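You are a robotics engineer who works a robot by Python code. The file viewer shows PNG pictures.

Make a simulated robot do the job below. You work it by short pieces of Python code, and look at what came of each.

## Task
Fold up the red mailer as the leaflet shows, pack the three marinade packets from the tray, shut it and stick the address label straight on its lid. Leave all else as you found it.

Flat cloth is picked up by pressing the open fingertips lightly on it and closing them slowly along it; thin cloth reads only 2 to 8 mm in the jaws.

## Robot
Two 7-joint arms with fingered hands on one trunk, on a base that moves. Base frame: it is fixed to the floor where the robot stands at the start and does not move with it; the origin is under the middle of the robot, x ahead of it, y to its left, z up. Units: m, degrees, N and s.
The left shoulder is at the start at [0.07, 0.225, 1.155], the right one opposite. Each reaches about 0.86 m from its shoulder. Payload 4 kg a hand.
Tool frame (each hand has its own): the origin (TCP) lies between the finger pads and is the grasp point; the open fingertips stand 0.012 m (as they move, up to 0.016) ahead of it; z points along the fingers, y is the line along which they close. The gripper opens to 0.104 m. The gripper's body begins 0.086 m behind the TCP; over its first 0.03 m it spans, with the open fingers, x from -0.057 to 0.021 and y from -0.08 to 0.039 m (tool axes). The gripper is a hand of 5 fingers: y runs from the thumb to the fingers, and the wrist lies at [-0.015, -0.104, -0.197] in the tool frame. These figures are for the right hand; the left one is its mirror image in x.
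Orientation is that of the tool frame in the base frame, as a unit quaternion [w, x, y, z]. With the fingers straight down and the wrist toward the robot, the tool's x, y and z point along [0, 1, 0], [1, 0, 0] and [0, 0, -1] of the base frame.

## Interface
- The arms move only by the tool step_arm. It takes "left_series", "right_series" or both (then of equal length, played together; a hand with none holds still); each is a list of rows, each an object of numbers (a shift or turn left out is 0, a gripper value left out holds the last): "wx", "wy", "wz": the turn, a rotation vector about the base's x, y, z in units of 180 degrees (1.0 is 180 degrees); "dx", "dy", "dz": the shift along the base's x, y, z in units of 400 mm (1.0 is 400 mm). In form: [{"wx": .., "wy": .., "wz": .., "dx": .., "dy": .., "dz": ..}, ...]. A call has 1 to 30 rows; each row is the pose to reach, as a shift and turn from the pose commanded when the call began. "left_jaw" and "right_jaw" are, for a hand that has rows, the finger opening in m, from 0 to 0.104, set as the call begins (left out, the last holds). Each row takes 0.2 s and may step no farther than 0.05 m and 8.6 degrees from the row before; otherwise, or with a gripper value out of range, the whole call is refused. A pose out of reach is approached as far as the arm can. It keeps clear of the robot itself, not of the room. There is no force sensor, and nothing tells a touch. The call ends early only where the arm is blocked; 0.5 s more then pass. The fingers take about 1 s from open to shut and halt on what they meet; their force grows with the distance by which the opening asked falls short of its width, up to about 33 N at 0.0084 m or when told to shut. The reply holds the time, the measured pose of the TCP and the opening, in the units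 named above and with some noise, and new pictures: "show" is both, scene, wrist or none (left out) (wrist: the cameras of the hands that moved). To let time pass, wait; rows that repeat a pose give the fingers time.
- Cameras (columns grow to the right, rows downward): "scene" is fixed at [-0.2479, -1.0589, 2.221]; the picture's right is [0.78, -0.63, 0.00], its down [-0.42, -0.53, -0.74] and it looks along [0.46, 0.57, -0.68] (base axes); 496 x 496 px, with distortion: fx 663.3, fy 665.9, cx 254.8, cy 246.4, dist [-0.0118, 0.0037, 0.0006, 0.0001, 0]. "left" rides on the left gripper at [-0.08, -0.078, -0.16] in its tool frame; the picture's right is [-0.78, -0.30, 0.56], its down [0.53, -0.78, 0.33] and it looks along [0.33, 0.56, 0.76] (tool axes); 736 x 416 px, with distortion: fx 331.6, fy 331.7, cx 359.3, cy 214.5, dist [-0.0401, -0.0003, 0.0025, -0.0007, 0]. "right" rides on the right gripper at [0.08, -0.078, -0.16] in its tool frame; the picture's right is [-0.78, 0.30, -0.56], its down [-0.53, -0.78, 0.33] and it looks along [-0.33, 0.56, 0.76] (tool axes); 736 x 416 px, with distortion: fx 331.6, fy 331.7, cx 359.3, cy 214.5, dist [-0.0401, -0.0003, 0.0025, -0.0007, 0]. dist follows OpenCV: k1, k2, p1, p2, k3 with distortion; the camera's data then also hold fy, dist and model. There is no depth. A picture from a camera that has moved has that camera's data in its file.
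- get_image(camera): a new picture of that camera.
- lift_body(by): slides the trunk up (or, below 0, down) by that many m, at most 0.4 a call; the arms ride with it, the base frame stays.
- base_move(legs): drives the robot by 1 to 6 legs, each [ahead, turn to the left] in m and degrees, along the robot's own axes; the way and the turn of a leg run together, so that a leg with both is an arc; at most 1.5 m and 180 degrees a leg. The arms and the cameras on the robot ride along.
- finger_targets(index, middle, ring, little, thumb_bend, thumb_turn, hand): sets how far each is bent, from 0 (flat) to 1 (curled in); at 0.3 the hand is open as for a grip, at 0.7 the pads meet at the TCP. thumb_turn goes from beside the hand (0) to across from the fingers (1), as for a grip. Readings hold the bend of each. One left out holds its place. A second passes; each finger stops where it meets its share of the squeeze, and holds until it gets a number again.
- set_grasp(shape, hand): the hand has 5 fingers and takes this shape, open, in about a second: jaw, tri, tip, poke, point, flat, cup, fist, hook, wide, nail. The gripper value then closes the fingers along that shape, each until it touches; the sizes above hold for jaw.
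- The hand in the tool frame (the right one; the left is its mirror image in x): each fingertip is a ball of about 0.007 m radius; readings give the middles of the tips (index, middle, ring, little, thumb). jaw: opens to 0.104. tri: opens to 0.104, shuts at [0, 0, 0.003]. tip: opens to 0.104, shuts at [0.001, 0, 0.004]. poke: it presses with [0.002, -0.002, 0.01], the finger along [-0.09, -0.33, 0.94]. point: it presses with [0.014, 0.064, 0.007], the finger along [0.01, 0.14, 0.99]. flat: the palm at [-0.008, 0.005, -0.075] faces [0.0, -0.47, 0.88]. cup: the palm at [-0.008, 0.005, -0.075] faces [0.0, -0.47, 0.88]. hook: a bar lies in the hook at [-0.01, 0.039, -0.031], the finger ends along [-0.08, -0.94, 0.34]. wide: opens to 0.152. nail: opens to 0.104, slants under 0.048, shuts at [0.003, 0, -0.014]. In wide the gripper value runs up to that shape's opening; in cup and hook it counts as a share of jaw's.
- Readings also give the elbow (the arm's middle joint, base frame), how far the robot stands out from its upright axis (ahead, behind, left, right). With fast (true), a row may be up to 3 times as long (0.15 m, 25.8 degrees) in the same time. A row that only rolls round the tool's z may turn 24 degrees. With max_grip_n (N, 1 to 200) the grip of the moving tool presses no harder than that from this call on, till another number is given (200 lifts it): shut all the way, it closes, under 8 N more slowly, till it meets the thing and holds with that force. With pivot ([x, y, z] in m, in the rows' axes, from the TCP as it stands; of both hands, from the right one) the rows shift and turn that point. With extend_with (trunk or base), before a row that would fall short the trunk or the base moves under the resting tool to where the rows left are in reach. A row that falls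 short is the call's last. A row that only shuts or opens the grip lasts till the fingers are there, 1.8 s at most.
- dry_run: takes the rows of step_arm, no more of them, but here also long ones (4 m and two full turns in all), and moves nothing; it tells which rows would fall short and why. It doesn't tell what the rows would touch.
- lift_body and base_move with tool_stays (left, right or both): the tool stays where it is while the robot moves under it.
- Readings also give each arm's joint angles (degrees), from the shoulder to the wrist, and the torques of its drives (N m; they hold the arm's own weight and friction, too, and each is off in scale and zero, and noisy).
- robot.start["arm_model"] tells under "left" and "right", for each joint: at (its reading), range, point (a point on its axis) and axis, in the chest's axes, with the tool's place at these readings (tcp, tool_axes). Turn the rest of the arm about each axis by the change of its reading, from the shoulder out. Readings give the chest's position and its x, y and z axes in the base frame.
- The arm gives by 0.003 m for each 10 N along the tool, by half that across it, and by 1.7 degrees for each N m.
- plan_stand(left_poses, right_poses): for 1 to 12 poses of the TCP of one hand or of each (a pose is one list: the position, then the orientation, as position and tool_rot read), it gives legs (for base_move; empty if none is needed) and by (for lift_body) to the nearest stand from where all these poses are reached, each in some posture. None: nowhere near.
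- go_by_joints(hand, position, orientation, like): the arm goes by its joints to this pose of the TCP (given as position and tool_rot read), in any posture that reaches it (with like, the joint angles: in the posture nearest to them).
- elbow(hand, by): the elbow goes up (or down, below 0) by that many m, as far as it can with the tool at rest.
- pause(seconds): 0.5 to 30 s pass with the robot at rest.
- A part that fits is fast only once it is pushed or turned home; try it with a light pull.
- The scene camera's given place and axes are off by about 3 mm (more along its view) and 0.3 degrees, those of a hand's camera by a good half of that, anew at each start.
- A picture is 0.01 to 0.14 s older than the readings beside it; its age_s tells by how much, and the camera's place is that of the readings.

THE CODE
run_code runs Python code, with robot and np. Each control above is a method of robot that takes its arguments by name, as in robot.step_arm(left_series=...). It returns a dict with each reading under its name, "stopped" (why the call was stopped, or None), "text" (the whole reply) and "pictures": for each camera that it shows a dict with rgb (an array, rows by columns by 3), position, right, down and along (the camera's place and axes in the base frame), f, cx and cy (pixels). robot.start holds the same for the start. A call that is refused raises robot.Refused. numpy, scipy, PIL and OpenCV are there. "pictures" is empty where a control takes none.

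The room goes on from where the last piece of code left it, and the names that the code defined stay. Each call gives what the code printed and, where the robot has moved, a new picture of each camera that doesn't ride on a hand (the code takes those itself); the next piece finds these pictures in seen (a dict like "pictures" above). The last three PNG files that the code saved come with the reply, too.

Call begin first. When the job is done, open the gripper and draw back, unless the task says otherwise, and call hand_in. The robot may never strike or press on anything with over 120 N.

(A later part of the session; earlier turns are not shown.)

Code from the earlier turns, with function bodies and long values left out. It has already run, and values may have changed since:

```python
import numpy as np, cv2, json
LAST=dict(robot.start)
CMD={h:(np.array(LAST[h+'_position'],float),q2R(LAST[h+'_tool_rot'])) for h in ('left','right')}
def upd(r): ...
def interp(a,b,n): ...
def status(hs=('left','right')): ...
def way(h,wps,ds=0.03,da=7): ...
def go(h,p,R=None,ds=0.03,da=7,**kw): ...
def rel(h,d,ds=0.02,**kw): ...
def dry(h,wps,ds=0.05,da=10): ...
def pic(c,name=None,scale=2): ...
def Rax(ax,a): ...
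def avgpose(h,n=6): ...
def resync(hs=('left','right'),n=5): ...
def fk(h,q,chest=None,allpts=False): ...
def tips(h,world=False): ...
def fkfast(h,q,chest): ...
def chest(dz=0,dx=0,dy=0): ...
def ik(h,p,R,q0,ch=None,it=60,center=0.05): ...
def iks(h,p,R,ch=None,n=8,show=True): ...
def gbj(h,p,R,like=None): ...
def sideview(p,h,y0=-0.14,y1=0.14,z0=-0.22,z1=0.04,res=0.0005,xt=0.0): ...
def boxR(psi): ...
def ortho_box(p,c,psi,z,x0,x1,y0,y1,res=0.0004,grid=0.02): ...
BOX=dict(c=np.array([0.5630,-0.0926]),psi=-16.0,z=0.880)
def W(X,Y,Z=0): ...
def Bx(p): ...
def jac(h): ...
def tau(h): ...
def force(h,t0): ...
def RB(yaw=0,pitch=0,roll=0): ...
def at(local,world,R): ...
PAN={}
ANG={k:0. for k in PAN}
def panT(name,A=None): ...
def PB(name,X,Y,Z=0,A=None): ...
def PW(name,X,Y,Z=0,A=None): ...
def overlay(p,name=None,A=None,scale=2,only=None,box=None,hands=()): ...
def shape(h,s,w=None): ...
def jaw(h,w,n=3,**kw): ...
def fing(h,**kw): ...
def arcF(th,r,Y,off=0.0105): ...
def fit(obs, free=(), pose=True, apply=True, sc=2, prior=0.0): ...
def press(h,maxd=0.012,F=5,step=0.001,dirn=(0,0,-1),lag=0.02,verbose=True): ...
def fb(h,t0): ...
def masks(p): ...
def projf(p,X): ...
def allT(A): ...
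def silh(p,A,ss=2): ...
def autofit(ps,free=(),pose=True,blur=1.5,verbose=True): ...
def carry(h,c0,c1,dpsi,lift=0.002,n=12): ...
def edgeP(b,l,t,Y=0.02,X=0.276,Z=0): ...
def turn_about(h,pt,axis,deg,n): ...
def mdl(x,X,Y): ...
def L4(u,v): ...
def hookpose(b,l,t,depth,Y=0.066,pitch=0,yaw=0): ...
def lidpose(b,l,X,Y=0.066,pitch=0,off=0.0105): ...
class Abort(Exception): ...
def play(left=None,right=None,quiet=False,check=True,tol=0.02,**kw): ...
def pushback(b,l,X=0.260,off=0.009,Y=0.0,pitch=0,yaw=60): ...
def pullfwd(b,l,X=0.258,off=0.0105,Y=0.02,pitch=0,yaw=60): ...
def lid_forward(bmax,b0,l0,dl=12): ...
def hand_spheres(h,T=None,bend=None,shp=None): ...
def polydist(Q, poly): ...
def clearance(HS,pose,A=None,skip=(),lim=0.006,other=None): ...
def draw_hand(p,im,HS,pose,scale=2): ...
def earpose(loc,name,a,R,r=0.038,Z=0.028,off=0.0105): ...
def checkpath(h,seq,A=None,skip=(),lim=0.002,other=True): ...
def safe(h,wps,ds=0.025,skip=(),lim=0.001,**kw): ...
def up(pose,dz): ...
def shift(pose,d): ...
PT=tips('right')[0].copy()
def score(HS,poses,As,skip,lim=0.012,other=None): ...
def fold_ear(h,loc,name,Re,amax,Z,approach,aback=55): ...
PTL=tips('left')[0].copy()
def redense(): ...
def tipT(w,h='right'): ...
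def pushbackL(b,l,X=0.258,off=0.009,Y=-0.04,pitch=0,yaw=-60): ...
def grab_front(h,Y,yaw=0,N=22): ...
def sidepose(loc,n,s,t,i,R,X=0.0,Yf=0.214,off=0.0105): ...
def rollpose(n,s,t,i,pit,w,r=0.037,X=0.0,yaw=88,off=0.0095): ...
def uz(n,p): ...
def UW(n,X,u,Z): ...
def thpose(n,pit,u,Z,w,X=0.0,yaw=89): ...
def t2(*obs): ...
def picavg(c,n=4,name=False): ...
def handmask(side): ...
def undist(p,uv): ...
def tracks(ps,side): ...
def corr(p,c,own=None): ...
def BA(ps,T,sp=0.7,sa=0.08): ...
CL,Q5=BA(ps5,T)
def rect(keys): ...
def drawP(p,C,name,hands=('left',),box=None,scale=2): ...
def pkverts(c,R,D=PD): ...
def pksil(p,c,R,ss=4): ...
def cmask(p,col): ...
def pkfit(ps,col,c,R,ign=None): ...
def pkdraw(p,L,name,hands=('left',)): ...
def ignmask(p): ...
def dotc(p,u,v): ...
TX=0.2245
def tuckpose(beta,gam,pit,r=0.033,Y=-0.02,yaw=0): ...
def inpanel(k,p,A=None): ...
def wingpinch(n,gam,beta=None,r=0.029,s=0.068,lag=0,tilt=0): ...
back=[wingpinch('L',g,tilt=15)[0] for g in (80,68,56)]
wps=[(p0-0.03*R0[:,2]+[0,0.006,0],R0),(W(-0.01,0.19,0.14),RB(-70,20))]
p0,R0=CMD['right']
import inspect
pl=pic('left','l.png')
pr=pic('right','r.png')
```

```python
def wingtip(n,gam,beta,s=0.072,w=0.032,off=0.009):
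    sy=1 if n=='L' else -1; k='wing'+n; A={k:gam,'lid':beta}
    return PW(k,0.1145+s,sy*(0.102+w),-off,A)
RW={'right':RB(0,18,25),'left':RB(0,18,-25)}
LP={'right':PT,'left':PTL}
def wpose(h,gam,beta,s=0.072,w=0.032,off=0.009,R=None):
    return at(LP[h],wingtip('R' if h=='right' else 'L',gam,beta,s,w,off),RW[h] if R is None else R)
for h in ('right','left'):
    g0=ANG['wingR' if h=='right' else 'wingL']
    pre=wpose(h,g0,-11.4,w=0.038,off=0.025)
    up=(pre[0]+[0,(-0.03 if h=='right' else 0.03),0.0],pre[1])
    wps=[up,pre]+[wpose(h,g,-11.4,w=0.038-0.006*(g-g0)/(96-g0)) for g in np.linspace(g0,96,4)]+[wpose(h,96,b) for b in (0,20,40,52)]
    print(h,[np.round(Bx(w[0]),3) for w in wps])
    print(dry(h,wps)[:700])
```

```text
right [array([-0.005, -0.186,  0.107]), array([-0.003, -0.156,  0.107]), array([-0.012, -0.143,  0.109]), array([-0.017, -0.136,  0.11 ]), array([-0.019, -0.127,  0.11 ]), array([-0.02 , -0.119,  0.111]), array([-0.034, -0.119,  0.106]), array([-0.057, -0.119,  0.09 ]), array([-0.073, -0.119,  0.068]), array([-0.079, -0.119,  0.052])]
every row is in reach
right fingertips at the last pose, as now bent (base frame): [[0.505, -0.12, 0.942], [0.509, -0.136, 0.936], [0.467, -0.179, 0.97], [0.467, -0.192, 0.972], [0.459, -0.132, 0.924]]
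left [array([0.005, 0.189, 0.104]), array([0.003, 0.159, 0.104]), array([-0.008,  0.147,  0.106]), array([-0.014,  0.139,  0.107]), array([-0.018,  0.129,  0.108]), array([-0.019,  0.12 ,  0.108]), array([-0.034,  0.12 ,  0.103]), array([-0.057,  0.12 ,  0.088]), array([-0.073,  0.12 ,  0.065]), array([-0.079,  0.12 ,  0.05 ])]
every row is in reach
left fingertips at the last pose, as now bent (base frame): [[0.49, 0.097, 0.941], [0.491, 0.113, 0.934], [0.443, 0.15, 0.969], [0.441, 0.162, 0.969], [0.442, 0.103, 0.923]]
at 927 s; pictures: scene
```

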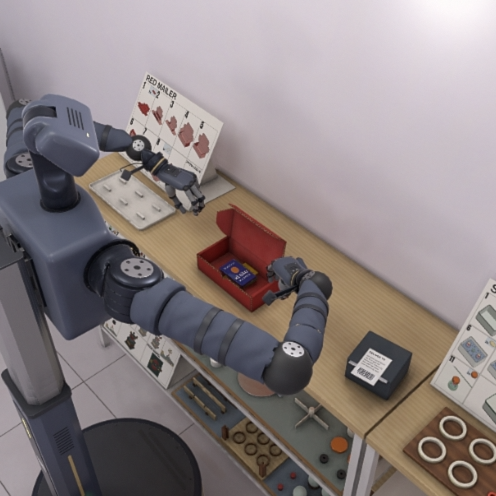

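```python
UP={}
for h in ('right','left'):
    g0=ANG['wingR' if h=='right' else 'wingL']
    pre=wpose(h,g0,-11.4,w=0.038,off=0.025)
    UP[h]=(pre[0]+[0,(-0.03 if h=='right' else 0.03),0.0],pre[1])
    safe(h,[UP[h]])
    shape(h,'point')
    print(h,np.round(tips(h),4),LAST[h+'_bend'])
pl=pic('left','l.png'); pr=pic('right','r.png')
```

```text
right p [ 0.5612 -0.1953  0.9905] err [ 0.8401 -0.5768  0.7325] ang 0.4 w 0.0356 q [104.6, 63.4, -142.8, 124.1, -18.3, -31.5, 137.9]
right [[ 0.0137  0.0663 -0.001 ]
 [-0.0092 -0.0067 -0.0562]
 [-0.0249 -0.0104 -0.0601]
 [-0.0383 -0.012  -0.0619]
 [ 0.0176  0.0329 -0.0268]] [0.26, 0.99, 0.98, 0.96, 1.0, 0.6]
left p [0.544  0.1806 0.9876] err [-1.6187  0.7554  1.2789] ang 0.2 w 0.0371 q [104.0, 57.3, -145.4, 130.1, 164.6, 48.5, -37.5]
left [[-0.0142  0.0648 -0.0008]
 [ 0.0095 -0.008  -0.0553]
 [ 0.0252 -0.0117 -0.0567]
 [ 0.0362 -0.0103 -0.063 ]
 [-0.0186  0.0319 -0.0264]] [0.27, 0.98, 0.96, 0.97, 0.98, 0.58]
at 936 s; pictures: scene, l.png, r.png
```

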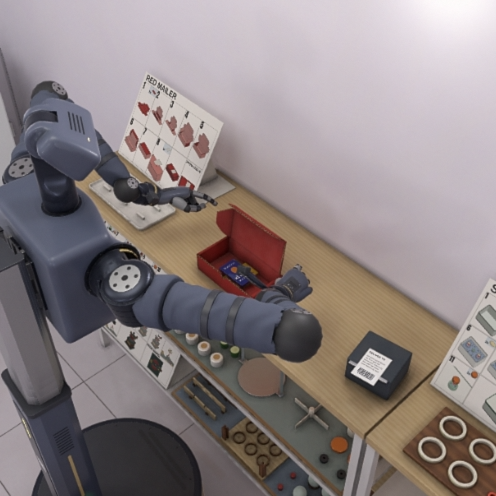

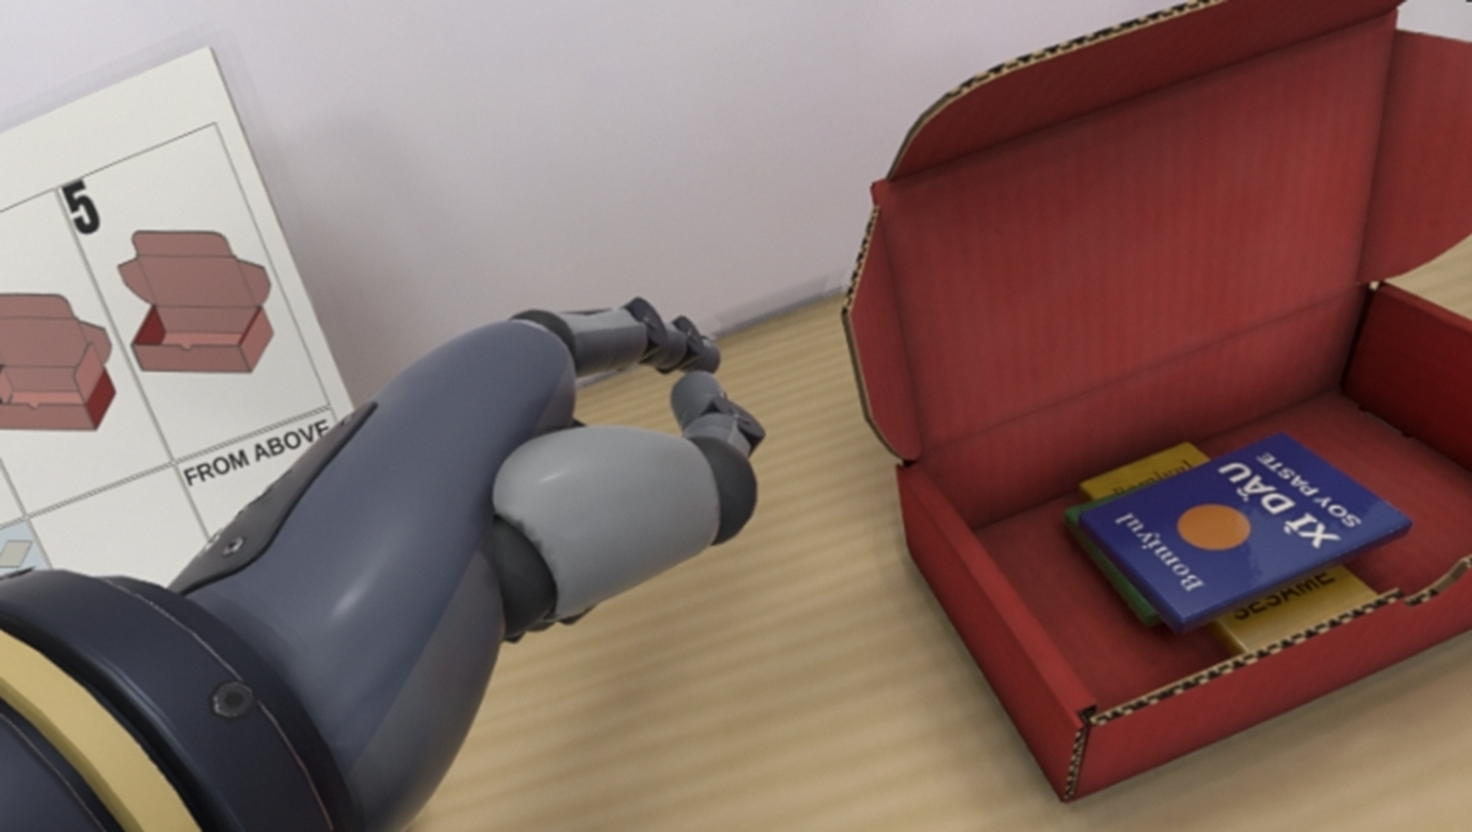

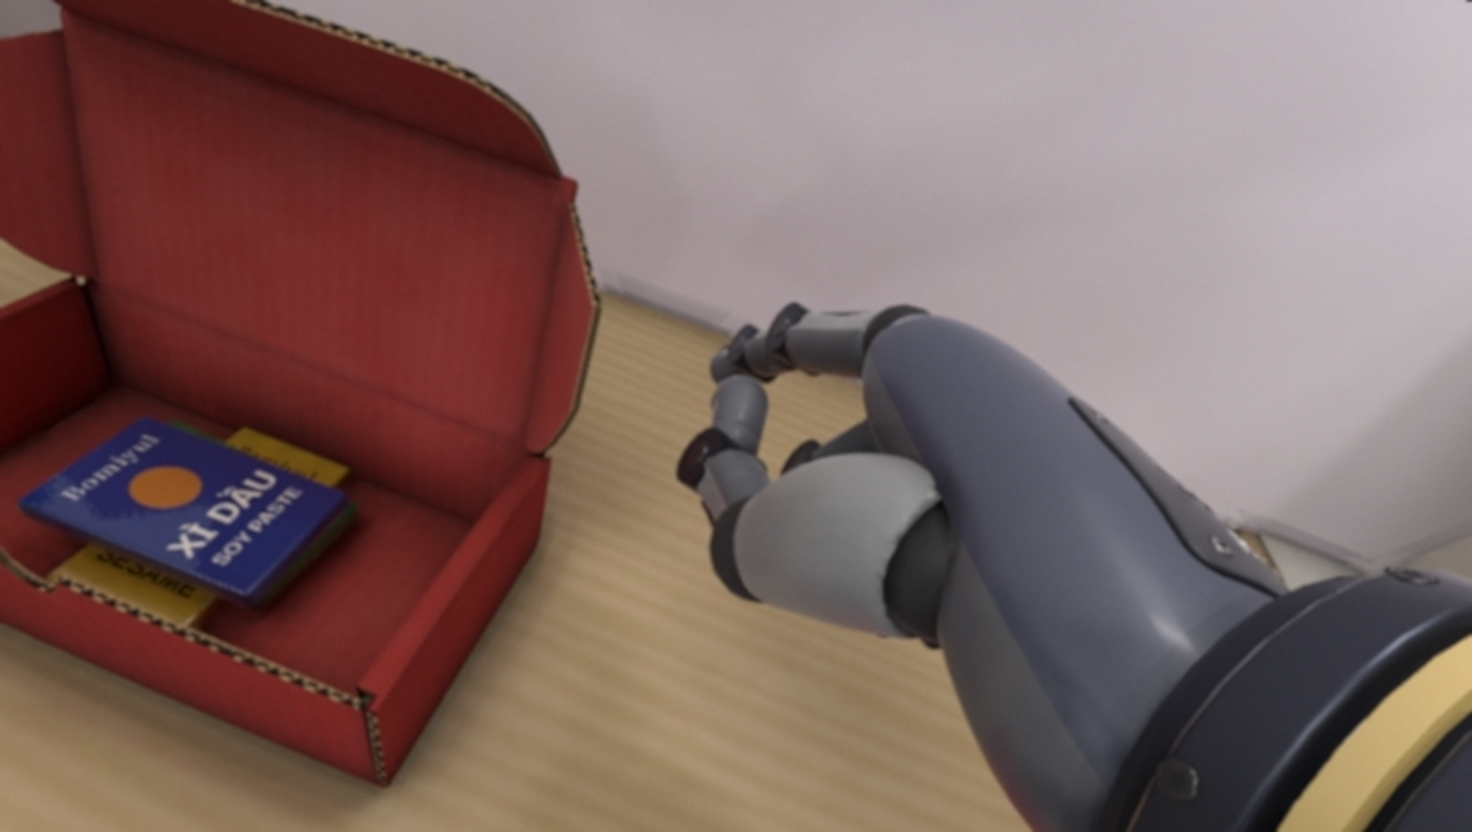

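```python
for h in ('right','left'):
    fing(h,thumb_turn=1.0,thumb_bend=0.3)
    print(h,np.round(tips(h),4),LAST[h+'_bend'])
pl=picavg('left',2,False); pr=picavg('right',2,False)
autofit([corr(pl,CL),pr],['lid','wingL','wingR','tuck'])
overlay(corr(pl,CL),'ol.png',hands=('left',)); overlay(pr,'or.png',hands=('right',))
for h in ('right','left'):
    LP[h]=np.array(tips(h)[0])
    k='wingR' if h=='right' else 'wingL'; g0=ANG[k]; b0=ANG['lid']
    seq=[wpose(h,g0,b0,w=0.038,off=0.02)]; A=[{}]
    for g in np.linspace(g0,96,6): seq.append(wpose(h,g,b0,w=0.038-0.006*(g-g0)/(96-g0))); A.append({k:g})
    for b in np.linspace(b0,55,8): seq.append(wpose(h,96,b)); A.append({k:96,'lid':b})
    print(h,checkpath(h,seq,A,lim=0.012,other=False))
```

```text
right [[ 0.0146  0.0617  0.0003]
 [-0.0087 -0.007  -0.0571]
 [-0.0249 -0.0103 -0.0615]
 [-0.0362 -0.0103 -0.0676]
 [ 0.0004 -0.0602  0.0018]] [0.29, 1.0, 1.0, 1.0, 0.34, 0.97]
left [[-0.0137  0.0628 -0.0005]
 [ 0.0094 -0.0075 -0.0569]
 [ 0.0254 -0.0102 -0.0615]
 [ 0.0369 -0.0087 -0.0672]
 [-0.001  -0.056   0.003 ]] [0.29, 1.0, 1.0, 1.0, 0.34, 0.97]
c [ 0.5521 -0.0087] psi 5.1 {'lid': -8.7, 'wingL': 52.7, 'wingR': 54.6, 'tuck': 57.3} rms 0.087
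right {('index_m', 'wingR'): (-0.6, 1), ('index_d', 'wingR'): (-1.4, 6), ('index_d', 'SR'): (7.7, 14), ('index_d', 'TR'): (3.8, 14), ('index_d', 'IR'): (6.3, 14)}
left {('index_m', 'wingL'): (-0.6, 1), ('index_d', 'wingL'): (-1.5, 6), ('index_d', 'SL'): (7.7, 14), ('index_d', 'TL'): (3.8, 14), ('index_d', 'IL'): (6.3, 14)}
at 938 s; pictures: scene, ol.png, or.png
```

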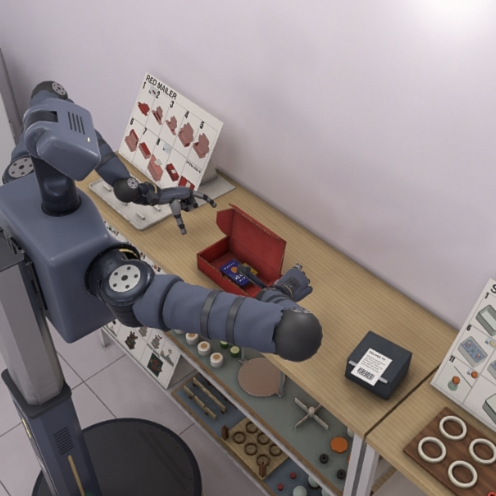

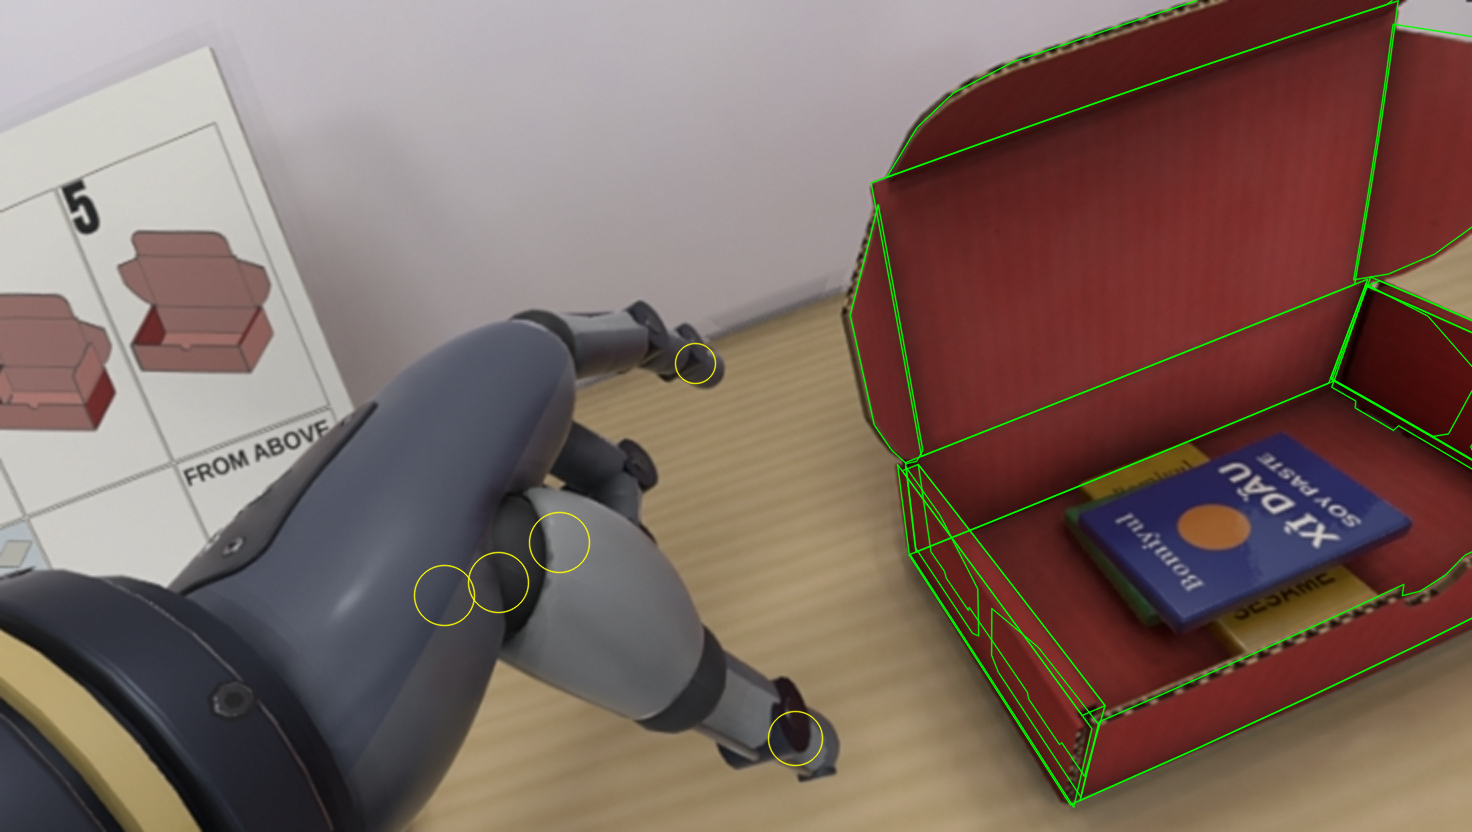

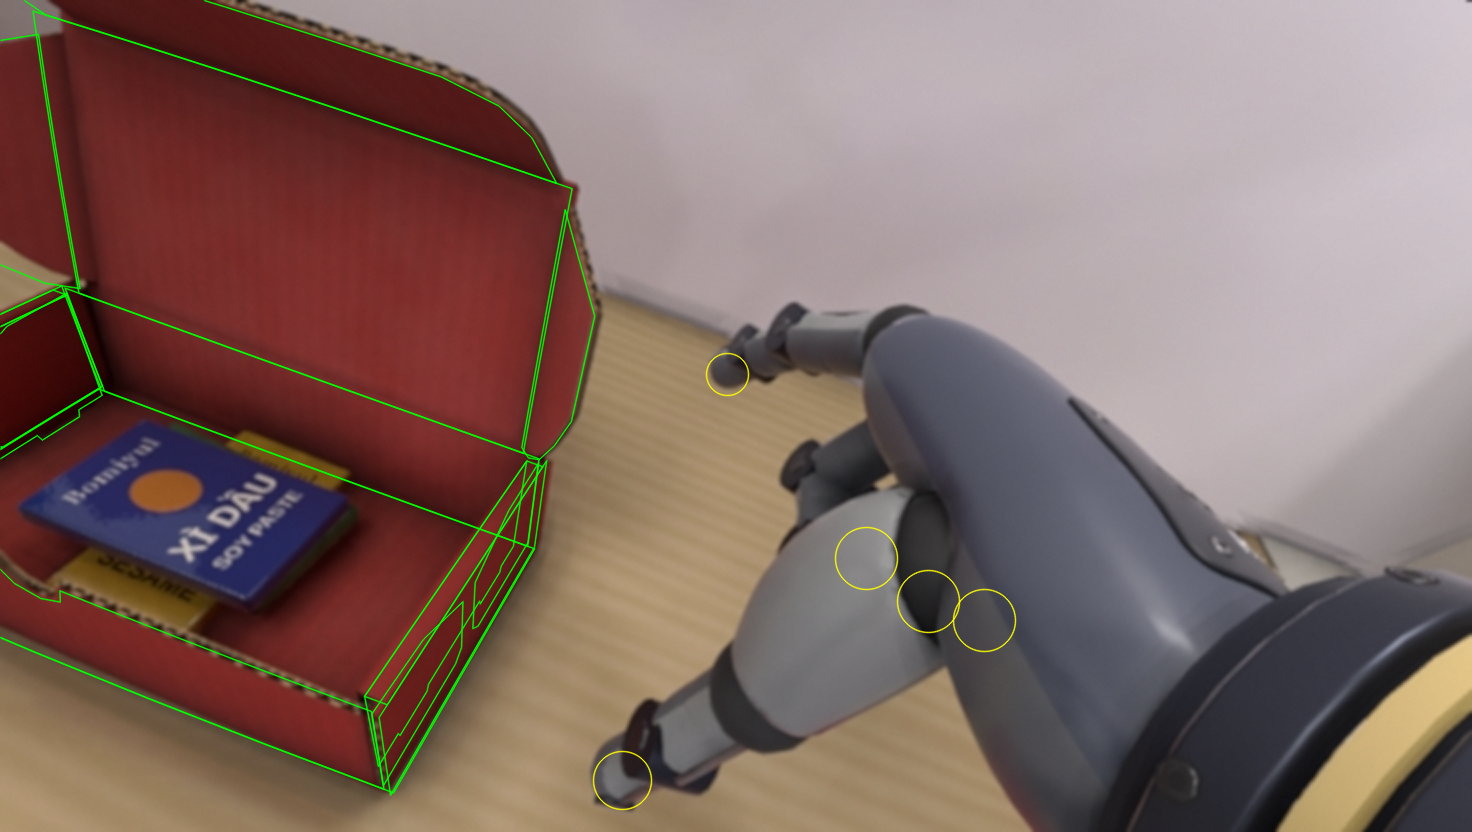

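```python
BOX['c']=np.array([0.5528,-0.0086]); BOX['psi']=4.2; ANG.update(lid=-10.5,wingL=48,wingR=54,tuck=60)
RW={'right':RB(0,18,25),'left':RB(0,18,-25)}
LP={'right':np.array([0.014,0.0625,0]),'left':np.array([-0.014,0.0625,0])}
b0=-10.5
pre={h:wpose(h,50,b0,w=0.038,off=0.024) for h in ('right','left')}
play(**{h:interp(CMD[h],pre[h],3) for h in pre})
seq={h:[wpose(h,50,b0,w=0.038,off=0.016)]+[wpose(h,g,b0,w=0.038-0.006*(g-50)/46) for g in np.linspace(50,96,10)] for h in pre}
play(**seq)
ANG.update(wingL=96,wingR=96)
pl=pic('left',False); pr=pic('right',False)
overlay(corr(pl,CL),'ol.png',hands=('left',)); overlay(pr,'or.png',hands=('right',))
for h in pre: print(h,np.round(Bx(tips(h,True)[0]),4),np.round(tips(h)[0],4))
```

```text
Traceback (most recent call last):
  File "code169", line 6, in <module>
    play(**{h:interp(CMD[h],pre[h],3) for h in pre})
    ~~~~^^^^^^^^^^^^^^^^^^^^^^^^^^^^^^^^^^^^^^^^^^^^
  File "code57", line 15, in play
    if 'short' in t: raise Abort('dry: '+t[:420])
                     ^^^^^^^^^^^^^^^^^^^^^^^^^^^^
Abort: dry: left hand would fall short: row 3 (row 3: joint 3, 5 at its end (1 is at the shoulder); short by 0.012 m and 1.0 degrees; another posture of the arm reaches the last pose; with extend_with the robot looks for a place from which the rows are in reach)
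left fingertips at the last pose, as now bent (base frame): [[0.598, 0.14, 1.014], [0.515, 0.179, 1.032], [0.512, 0.195, 1.029], [0.512, 0.208, 1.029], [0.487, 0.142, 0.
at 938 s; pictures: scene
```

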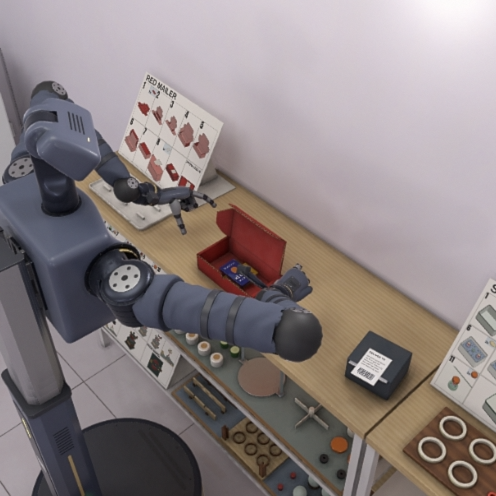

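```python
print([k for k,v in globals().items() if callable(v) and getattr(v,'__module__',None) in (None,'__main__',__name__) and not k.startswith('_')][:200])
am=robot.start['arm_model']
print(am['left'])
print([k for k in LAST.keys()])
```

```text
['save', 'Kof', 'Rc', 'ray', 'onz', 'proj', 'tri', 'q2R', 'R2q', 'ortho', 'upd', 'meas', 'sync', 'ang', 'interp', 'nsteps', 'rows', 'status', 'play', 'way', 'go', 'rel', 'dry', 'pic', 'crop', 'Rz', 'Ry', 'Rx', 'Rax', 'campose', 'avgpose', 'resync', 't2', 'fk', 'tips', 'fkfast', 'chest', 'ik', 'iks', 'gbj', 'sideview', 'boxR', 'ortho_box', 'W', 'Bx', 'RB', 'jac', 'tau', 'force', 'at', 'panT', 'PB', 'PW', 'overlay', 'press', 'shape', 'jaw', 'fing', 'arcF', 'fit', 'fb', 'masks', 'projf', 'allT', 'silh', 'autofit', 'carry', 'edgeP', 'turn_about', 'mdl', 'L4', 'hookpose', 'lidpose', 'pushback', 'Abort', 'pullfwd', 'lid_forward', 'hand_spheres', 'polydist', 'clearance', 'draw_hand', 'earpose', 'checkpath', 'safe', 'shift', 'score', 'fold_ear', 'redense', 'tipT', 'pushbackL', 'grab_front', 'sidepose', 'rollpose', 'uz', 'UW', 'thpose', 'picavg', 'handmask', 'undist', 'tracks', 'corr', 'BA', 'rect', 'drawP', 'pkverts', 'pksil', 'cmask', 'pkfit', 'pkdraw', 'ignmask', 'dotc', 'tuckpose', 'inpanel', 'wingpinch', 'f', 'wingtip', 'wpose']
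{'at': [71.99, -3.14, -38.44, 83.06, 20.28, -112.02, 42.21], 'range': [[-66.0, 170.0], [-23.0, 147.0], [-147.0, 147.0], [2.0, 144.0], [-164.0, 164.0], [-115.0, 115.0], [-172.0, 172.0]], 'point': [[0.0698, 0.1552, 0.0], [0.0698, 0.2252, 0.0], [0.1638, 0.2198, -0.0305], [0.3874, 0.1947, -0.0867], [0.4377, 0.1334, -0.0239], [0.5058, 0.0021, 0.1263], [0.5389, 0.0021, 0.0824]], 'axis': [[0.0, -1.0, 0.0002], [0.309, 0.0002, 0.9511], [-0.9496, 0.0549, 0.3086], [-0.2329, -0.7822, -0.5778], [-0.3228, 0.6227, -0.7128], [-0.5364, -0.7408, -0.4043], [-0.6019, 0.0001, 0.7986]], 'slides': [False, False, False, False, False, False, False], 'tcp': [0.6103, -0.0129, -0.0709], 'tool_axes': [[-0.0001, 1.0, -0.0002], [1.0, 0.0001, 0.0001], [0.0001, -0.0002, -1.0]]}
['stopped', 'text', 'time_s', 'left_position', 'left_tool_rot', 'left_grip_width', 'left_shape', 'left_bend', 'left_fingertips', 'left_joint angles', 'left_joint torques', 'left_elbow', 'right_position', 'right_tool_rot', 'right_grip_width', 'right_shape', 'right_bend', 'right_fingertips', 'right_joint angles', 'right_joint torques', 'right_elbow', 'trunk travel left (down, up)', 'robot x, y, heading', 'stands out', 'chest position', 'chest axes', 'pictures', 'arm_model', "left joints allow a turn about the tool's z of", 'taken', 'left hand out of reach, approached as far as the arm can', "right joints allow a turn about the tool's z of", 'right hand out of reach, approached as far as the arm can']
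at 938 s; pictures: none, as the robot has not moved
```

```python
c0,C0=chest()
for dz in (0,0.1):
  for pit,yw in ((18,0),(30,0),(30,15)):
    print('dz',dz,'pitch',pit,'yaw',yw)
    for h in ('left','right'):
        sg=1 if h=='right' else -1
        R=RB(sg*yw,pit,sg*25)
        for gb in ((96,-10),(96,52)):
            p,_=wpose(h,*gb,R=R); o=iks(h,p,R,(c0+[0,0,dz],C0),n=4,show=False)
            print('  ',h,gb,[(np.round(r[0]).astype(int).tolist(),int(r[4])) for r in o[:2]])
```

```text
dz 0 pitch 18 yaw 0
   left (96, -10) [([-3, 21, -19, 134, 8, -64, 42], 9)]
   left (96, 52) [([-20, 19, -19, 135, 1, -50, 40], 9), ([40, 57, -91, 135, 159, 63, -67], 5)]
   right (96, -10) [([49, 64, -79, 129, 6, -43, 95], 14), ([-1, 26, -12, 129, 27, -60, 30], 14)]
   right (96, 52) [([-18, 23, -9, 131, 25, -48, 22], 13), ([31, 65, -75, 131, -14, -42, 103], 13)]
dz 0 pitch 30 yaw 0
   left (96, -10) [([-12, 17, -16, 131, 1, -44, 34], 12), ([45, 56, -89, 131, 153, 60, -67], 10)]
   left (96, 52) [([24, 54, -82, 129, 137, 59, -66], 14), ([-10, 42, -42, 129, -37, -42, 88], 14)]
   right (96, -10) [([-9, 21, -9, 127, 26, -42, 17], 17), ([35, 62, -72, 127, -22, -39, 106], 17)]
   right (96, 52) [([29, 63, -83, 126, 135, 43, -58], 18), ([-24, 19, -7, 126, 30, -29, 7], 18)]
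dz 0 pitch 30 yaw 15
   left (96, -10) [([-9, 23, -8, 127, 37, -42, 8], 17), ([62, 64, -104, 126, 147, 37, -55], 16)]
   left (96, 52) [([36, 64, -91, 126, 132, 39, -55], 18), ([-3, 55, -44, 126, -28, -24, 91], 18)]
   right (96, -10) [([67, 67, -105, 119, 135, 20, -42], 25), ([-4, 27, -5, 119, 59, -44, -8], 25)]
   right (96, 52) [([35, 68, -84, 119, 119, 20, -40], 24), ([-18, 27, -4, 119, 66, -35, -21], 24)]
dz 0.1 pitch 18 yaw 0
   left (96, -10) [([-12, 17, -18, 121, 6, -44, 35], 23), ([46, 52, -94, 121, 159, 54, -62], 4)]
   left (96, 52) [([-6, 41, -47, 118, -29, -39, 90], 26), ([-24, 14, -16, 118, 2, -31, 31], 26)]
   right (96, -10) [([-8, 21, -12, 116, 28, -43, 18], 27), ([32, 57, -73, 116, -12, -34, 100], 27)]
   right (96, 52) [([-20, 20, -11, 114, 30, -31, 10], 29), ([1, 50, -50, 114, -20, -27, 90], 29)]
dz 0.1 pitch 30 yaw 0
   left (96, -10) [([-3, 38, -42, 115, -36, -34, 90], 28), ([-18, 11, -14, 115, 5, -24, 23], 28)]
   left (96, 52) [([13, 47, -77, 110, 121, 50, -54], 34), ([-18, 30, -34, 110, -56, -24, 98], 33)]
   right (96, -10) [([-13, 18, -11, 111, 34, -25, 3], 32), ([18, 53, -63, 111, -42, -30, 114], 32)]
   right (96, 52) [([13, 53, -72, 107, 115, 35, -46], 36), ([-22, 21, -14, 107, 44, -11, -9], 36)]
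dz 0.1 pitch 30 yaw 15
   left (96, -10) [([38, 57, -89, 111, 128, 32, -47], 33), ([6, 49, -48, 111, -28, -17, 93], 32)]
   left (96, 52) [([21, 54, -81, 107, 111, 33, -41], 36), ([-23, 15, -9, 107, 69, -22, -40], 36)]
   right (96, -10) [([33, 58, -77, 104, 107, 14, -29], 40), ([-7, 25, -10, 104, 72, -33, -30], 40)]
   right (96, 52) [([19, 57, -72, 101, 84, 18, -15], 42), ([-17, 24, -8, 101, 87, -29, -51], 42)]
at 938 s; pictures: none, as the robot has not moved
```

```python
RW={'right':RB(8,25,25),'left':RB(-8,25,-25)}
for h in ('left','right'):
    sg=1 if h=='left' else -1
    p,R=wpose(h,50,b0,w=0.038,off=0.024); 
    safe(h,[(p+[0,sg*0.04,0],R)])
r=upd(robot.lift_body(by=0.1,tool_stays='both')); print(r['stopped']); status()
print(LAST['left_elbow'],LAST['right_elbow'],LAST['chest position'])
for h in ('left','right'):
    r=upd(robot.elbow(hand=h,by=-0.12)); print(r['stopped']); status([h])
print(LAST['left_elbow'],LAST['right_elbow'])
```

```text
left p [0.544  0.1966 0.9826] err [-1.5256  0.379   1.0881] ang 0.3 w 0.1077 q [99.4, 64.6, -144.3, 126.1, 144.2, 40.2, -33.7]
right p [ 0.5713 -0.2117  0.9818] err [1.6188 1.0156 0.2881] ang 0.4 w 0.1077 q [90.9, 70.3, -129.2, 116.9, -44.8, -19.2, 149.1]
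None
left p [0.5449 0.1955 0.9809] err [-0.6256 -0.721  -0.6119] ang 0.3 w 0.1077 q [80.0, 55.5, -139.8, 111.9, 129.9, 47.2, -20.7]
right p [ 0.5716 -0.2109  0.9816] err [1.9188 1.8156 0.0881] ang 0.4 w 0.1077 q [64.7, 63.5, -114.1, 103.4, -67.3, -23.6, 164.8]
[0.3213, 0.4935, 1.3325] [0.276, -0.5116, 1.3055] [0.0604, -0.0005, 1.3812]
None
left p [0.5445 0.1955 0.9814] err [-1.0256 -0.721  -0.1119] ang 0.3 w 0.1077 q [14.4, 60.9, -56.7, 111.6, 147.8, 21.8, -68.2]
None
right p [ 0.5713 -0.2111  0.9817] err [1.6188 1.6156 0.1881] ang 0.6 w 0.1077 q [14.1, 59.3, -48.5, 103.1, 12.2, -5.5, 65.2]
[0.1817, 0.5038, 1.2139] [0.1901, -0.5003, 1.2122]
at 947 s; pictures: scene
```

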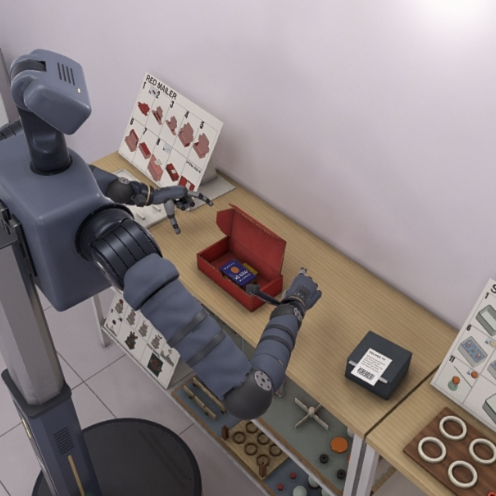

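```python
upd(robot.elbow(hand='right',by=-0.09)); upd(robot.elbow(hand='left',by=0.05)); status()
for h in ('right','left'):
    k='wingR' if h=='right' else 'wingL'; g0=50
    seq=[wpose(h,g0,b0,w=0.038,off=0.024)]; A=[{}]
    for g in np.linspace(g0,96,6): seq.append(wpose(h,g,b0,w=0.038-0.006*(g-g0)/(96-g0))); A.append({k:g})
    for b in np.linspace(b0,55,8): seq.append(wpose(h,96,b)); A.append({k:96,'lid':b})
    print(h,checkpath(h,seq,A,lim=0.012,other=False))
    print(dry(h,seq)[:300])
```

```text
left p [0.5447 0.1958 0.9814] err [-0.8256 -0.421  -0.1119] ang 0.3 w 0.1077 q [40.3, 64.7, -89.0, 111.7, 134.8, 30.2, -44.9]
right p [ 0.5714 -0.2109  0.9819] err [1.7188 1.8156 0.3881] ang 0.5 w 0.1077 q [-4.8, 37.6, -12.3, 103.2, 67.9, -27.1, -11.6]
right {('index_m', 'wingR'): (-1.2, 1), ('index_d', 'wingR'): (-2.1, 6), ('index_d', 'SR'): (7.8, 14), ('index_d', 'TR'): (3.6, 14), ('index_d', 'IR'): (6.1, 14)}
every row is in reach
right fingertips at the last pose, as now bent (base frame): [[0.54, -0.116, 0.954], [0.471, -0.177, 0.964], [0.473, -0.194, 0.96], [0.476, -0.206, 0.96], [0.437, -0.151, 0.897]]
left {('index_m', 'wingL'): (-0.0, 1), ('index_d', 'wingL'): (-1.1, 6), ('index_d', 'SL'): (8.0, 14), ('index_d', 'TL'): (4.3, 14), ('index_d', 'IL'): (6.9, 14)}
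every row is in reach
left fingertips at the last pose, as now bent (base frame): [[0.524, 0.097, 0.955], [0.446, 0.148, 0.963], [0.445, 0.164, 0.96], [0.447, 0.177, 0.96], [0.417, 0.116, 0.897]]
at 950 s; pictures: scene
```

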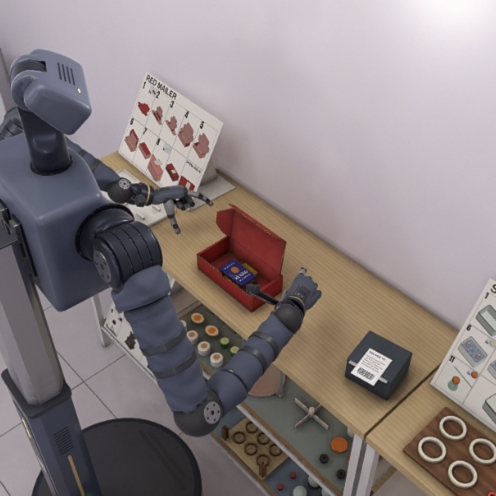

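```python
pre={h:wpose(h,50,b0,w=0.038,off=0.024) for h in ('right','left')}
play(**{h:interp(CMD[h],pre[h],4) for h in pre})
seq={h:[wpose(h,50,b0,w=0.038,off=0.016)]+[wpose(h,g,b0,w=0.038-0.006*(g-50)/46) for g in np.linspace(50,96,10)] for h in pre}
play(**seq)
ANG.update(wingL=96,wingR=96)
pl=pic('left',False); pr=pic('right',False)
overlay(corr(pl,CL),'ol.png',hands=('left',)); overlay(pr,'or.png',hands=('right',))
for h in pre: print(h,np.round(Bx(tips(h,True)[0]),4),np.round(tips(h)[0],4))
```

```text
left p [0.5455 0.1545 0.9816] err [-0.0256 -1.721   0.0881] ang 0.3 w 0.1077 q [41.8, 59.6, -90.9, 113.0, 141.1, 35.5, -51.7]
right p [ 0.5702 -0.1708  0.9807] err [ 0.5188  1.9156 -0.8119] ang 0.5 w 0.1077 q [-4.4, 31.5, -13.2, 105.3, 56.3, -29.7, -5.2]
left p [0.5275 0.1167 0.9841] err [-2.0377 -1.0416 -0.8894] ang 0.2 w 0.1076 q [41.4, 55.3, -92.4, 116.4, 144.1, 42.3, -56.8]
right p [ 0.5492 -0.1357  0.9845] err [ 0.9564  1.2844 -0.4894] ang 0.7 w 0.1077 q [-7.7, 25.6, -12.7, 110.5, 45.8, -32.5, -0.4]
right [ 0.0397 -0.108   0.1336] [ 0.0129  0.0628 -0.0004]
left [0.0367 0.1083 0.1345] [-0.0128  0.0636 -0.0012]
at 955 s; pictures: scene, ol.png, or.png
```

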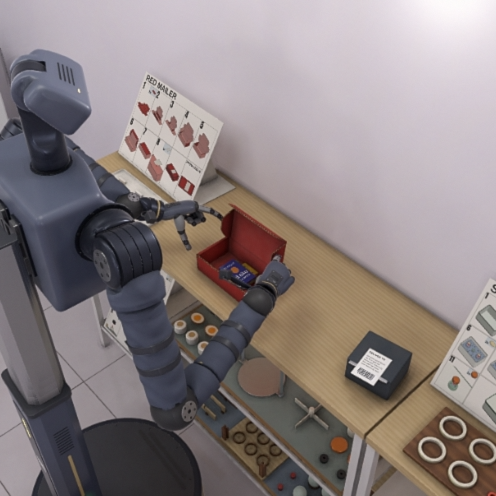

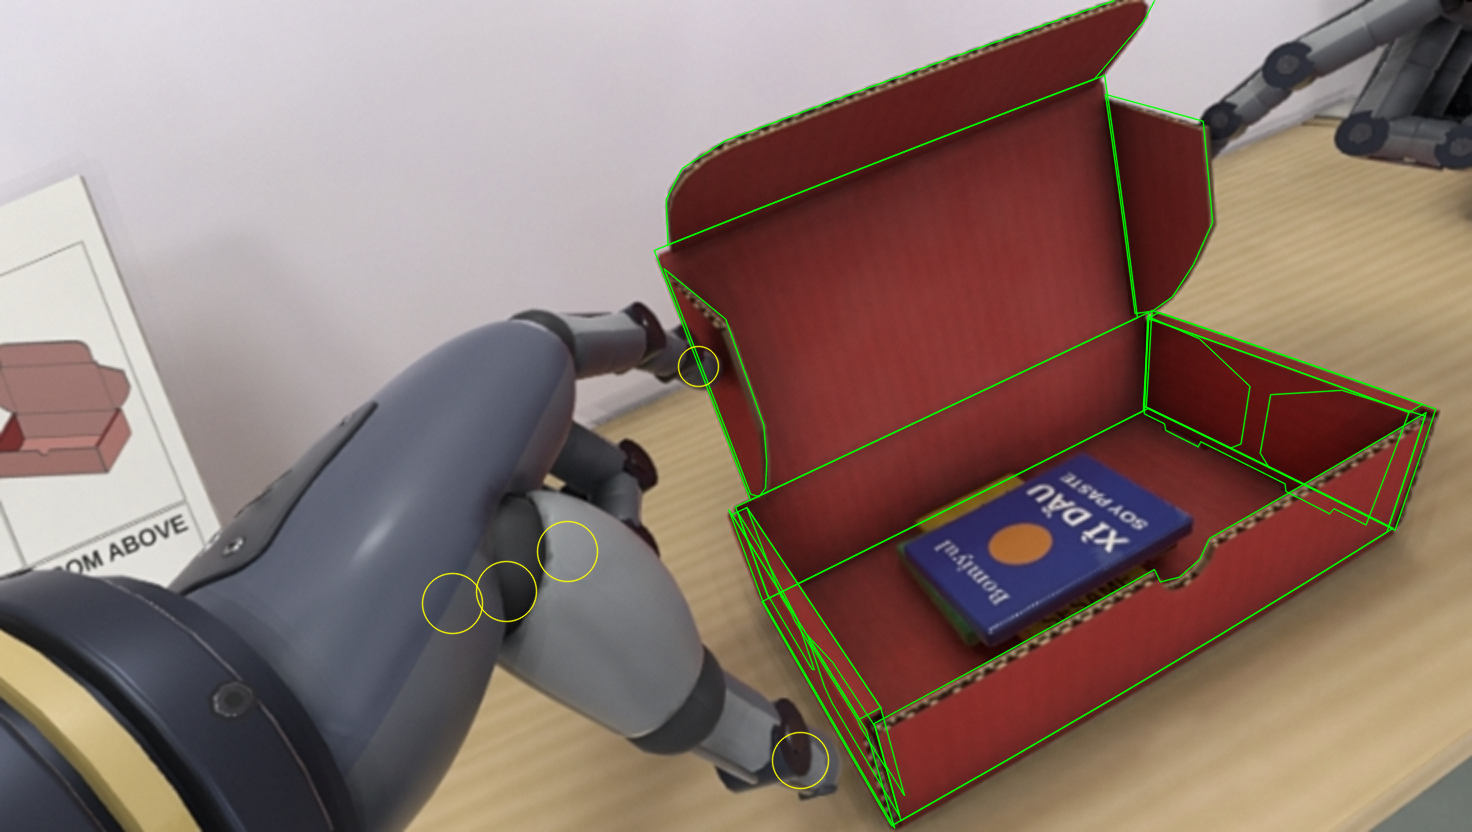

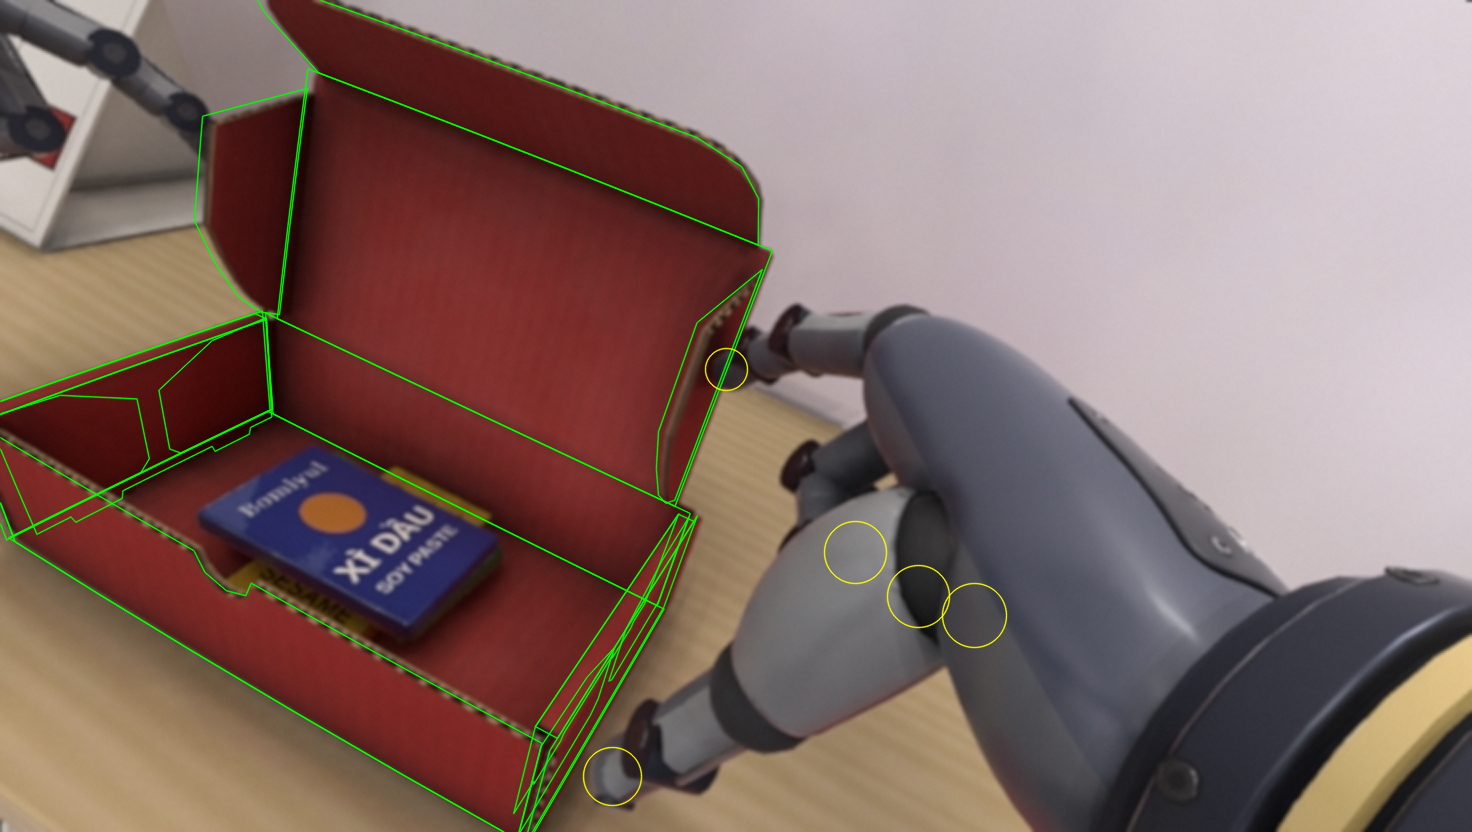

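```python
G={'right':100,'left':98}
seq={h:[wpose(h,G[h],b) for b in np.linspace(b0,22,10)] for h in pre}
play(**seq)
ANG.update(wingL=97,wingR=97,lid=22)
pl=pic('left',False); pr=pic('right',False)
overlay(corr(pl,CL),'ol.png',hands=('left',)); overlay(pr,'or.png',hands=('right',))
for h in pre: print(h,np.round(Bx(tips(h,True)[0]),4),np.round(tips(h)[0],4))
```

```text
left p [0.4908 0.1131 0.9625] err [-0.5066 -0.6841 -0.1413] ang 0.1 w 0.1078 q [35.7, 55.1, -93.3, 117.1, 136.8, 45.3, -54.2]
right p [ 0.5092 -0.1371  0.9627] err [-0.4347  0.4143  0.1095] ang 0.5 w 0.1082 q [-15.0, 26.9, -12.9, 112.5, 46.9, -27.1, -3.4]
right [-0.0005 -0.1049  0.1119] [ 0.0142  0.0629 -0.0001]
left [-0.0009  0.1061  0.112 ] [-0.0138  0.0627 -0.0004]
at 958 s; pictures: scene, ol.png, or.png
```

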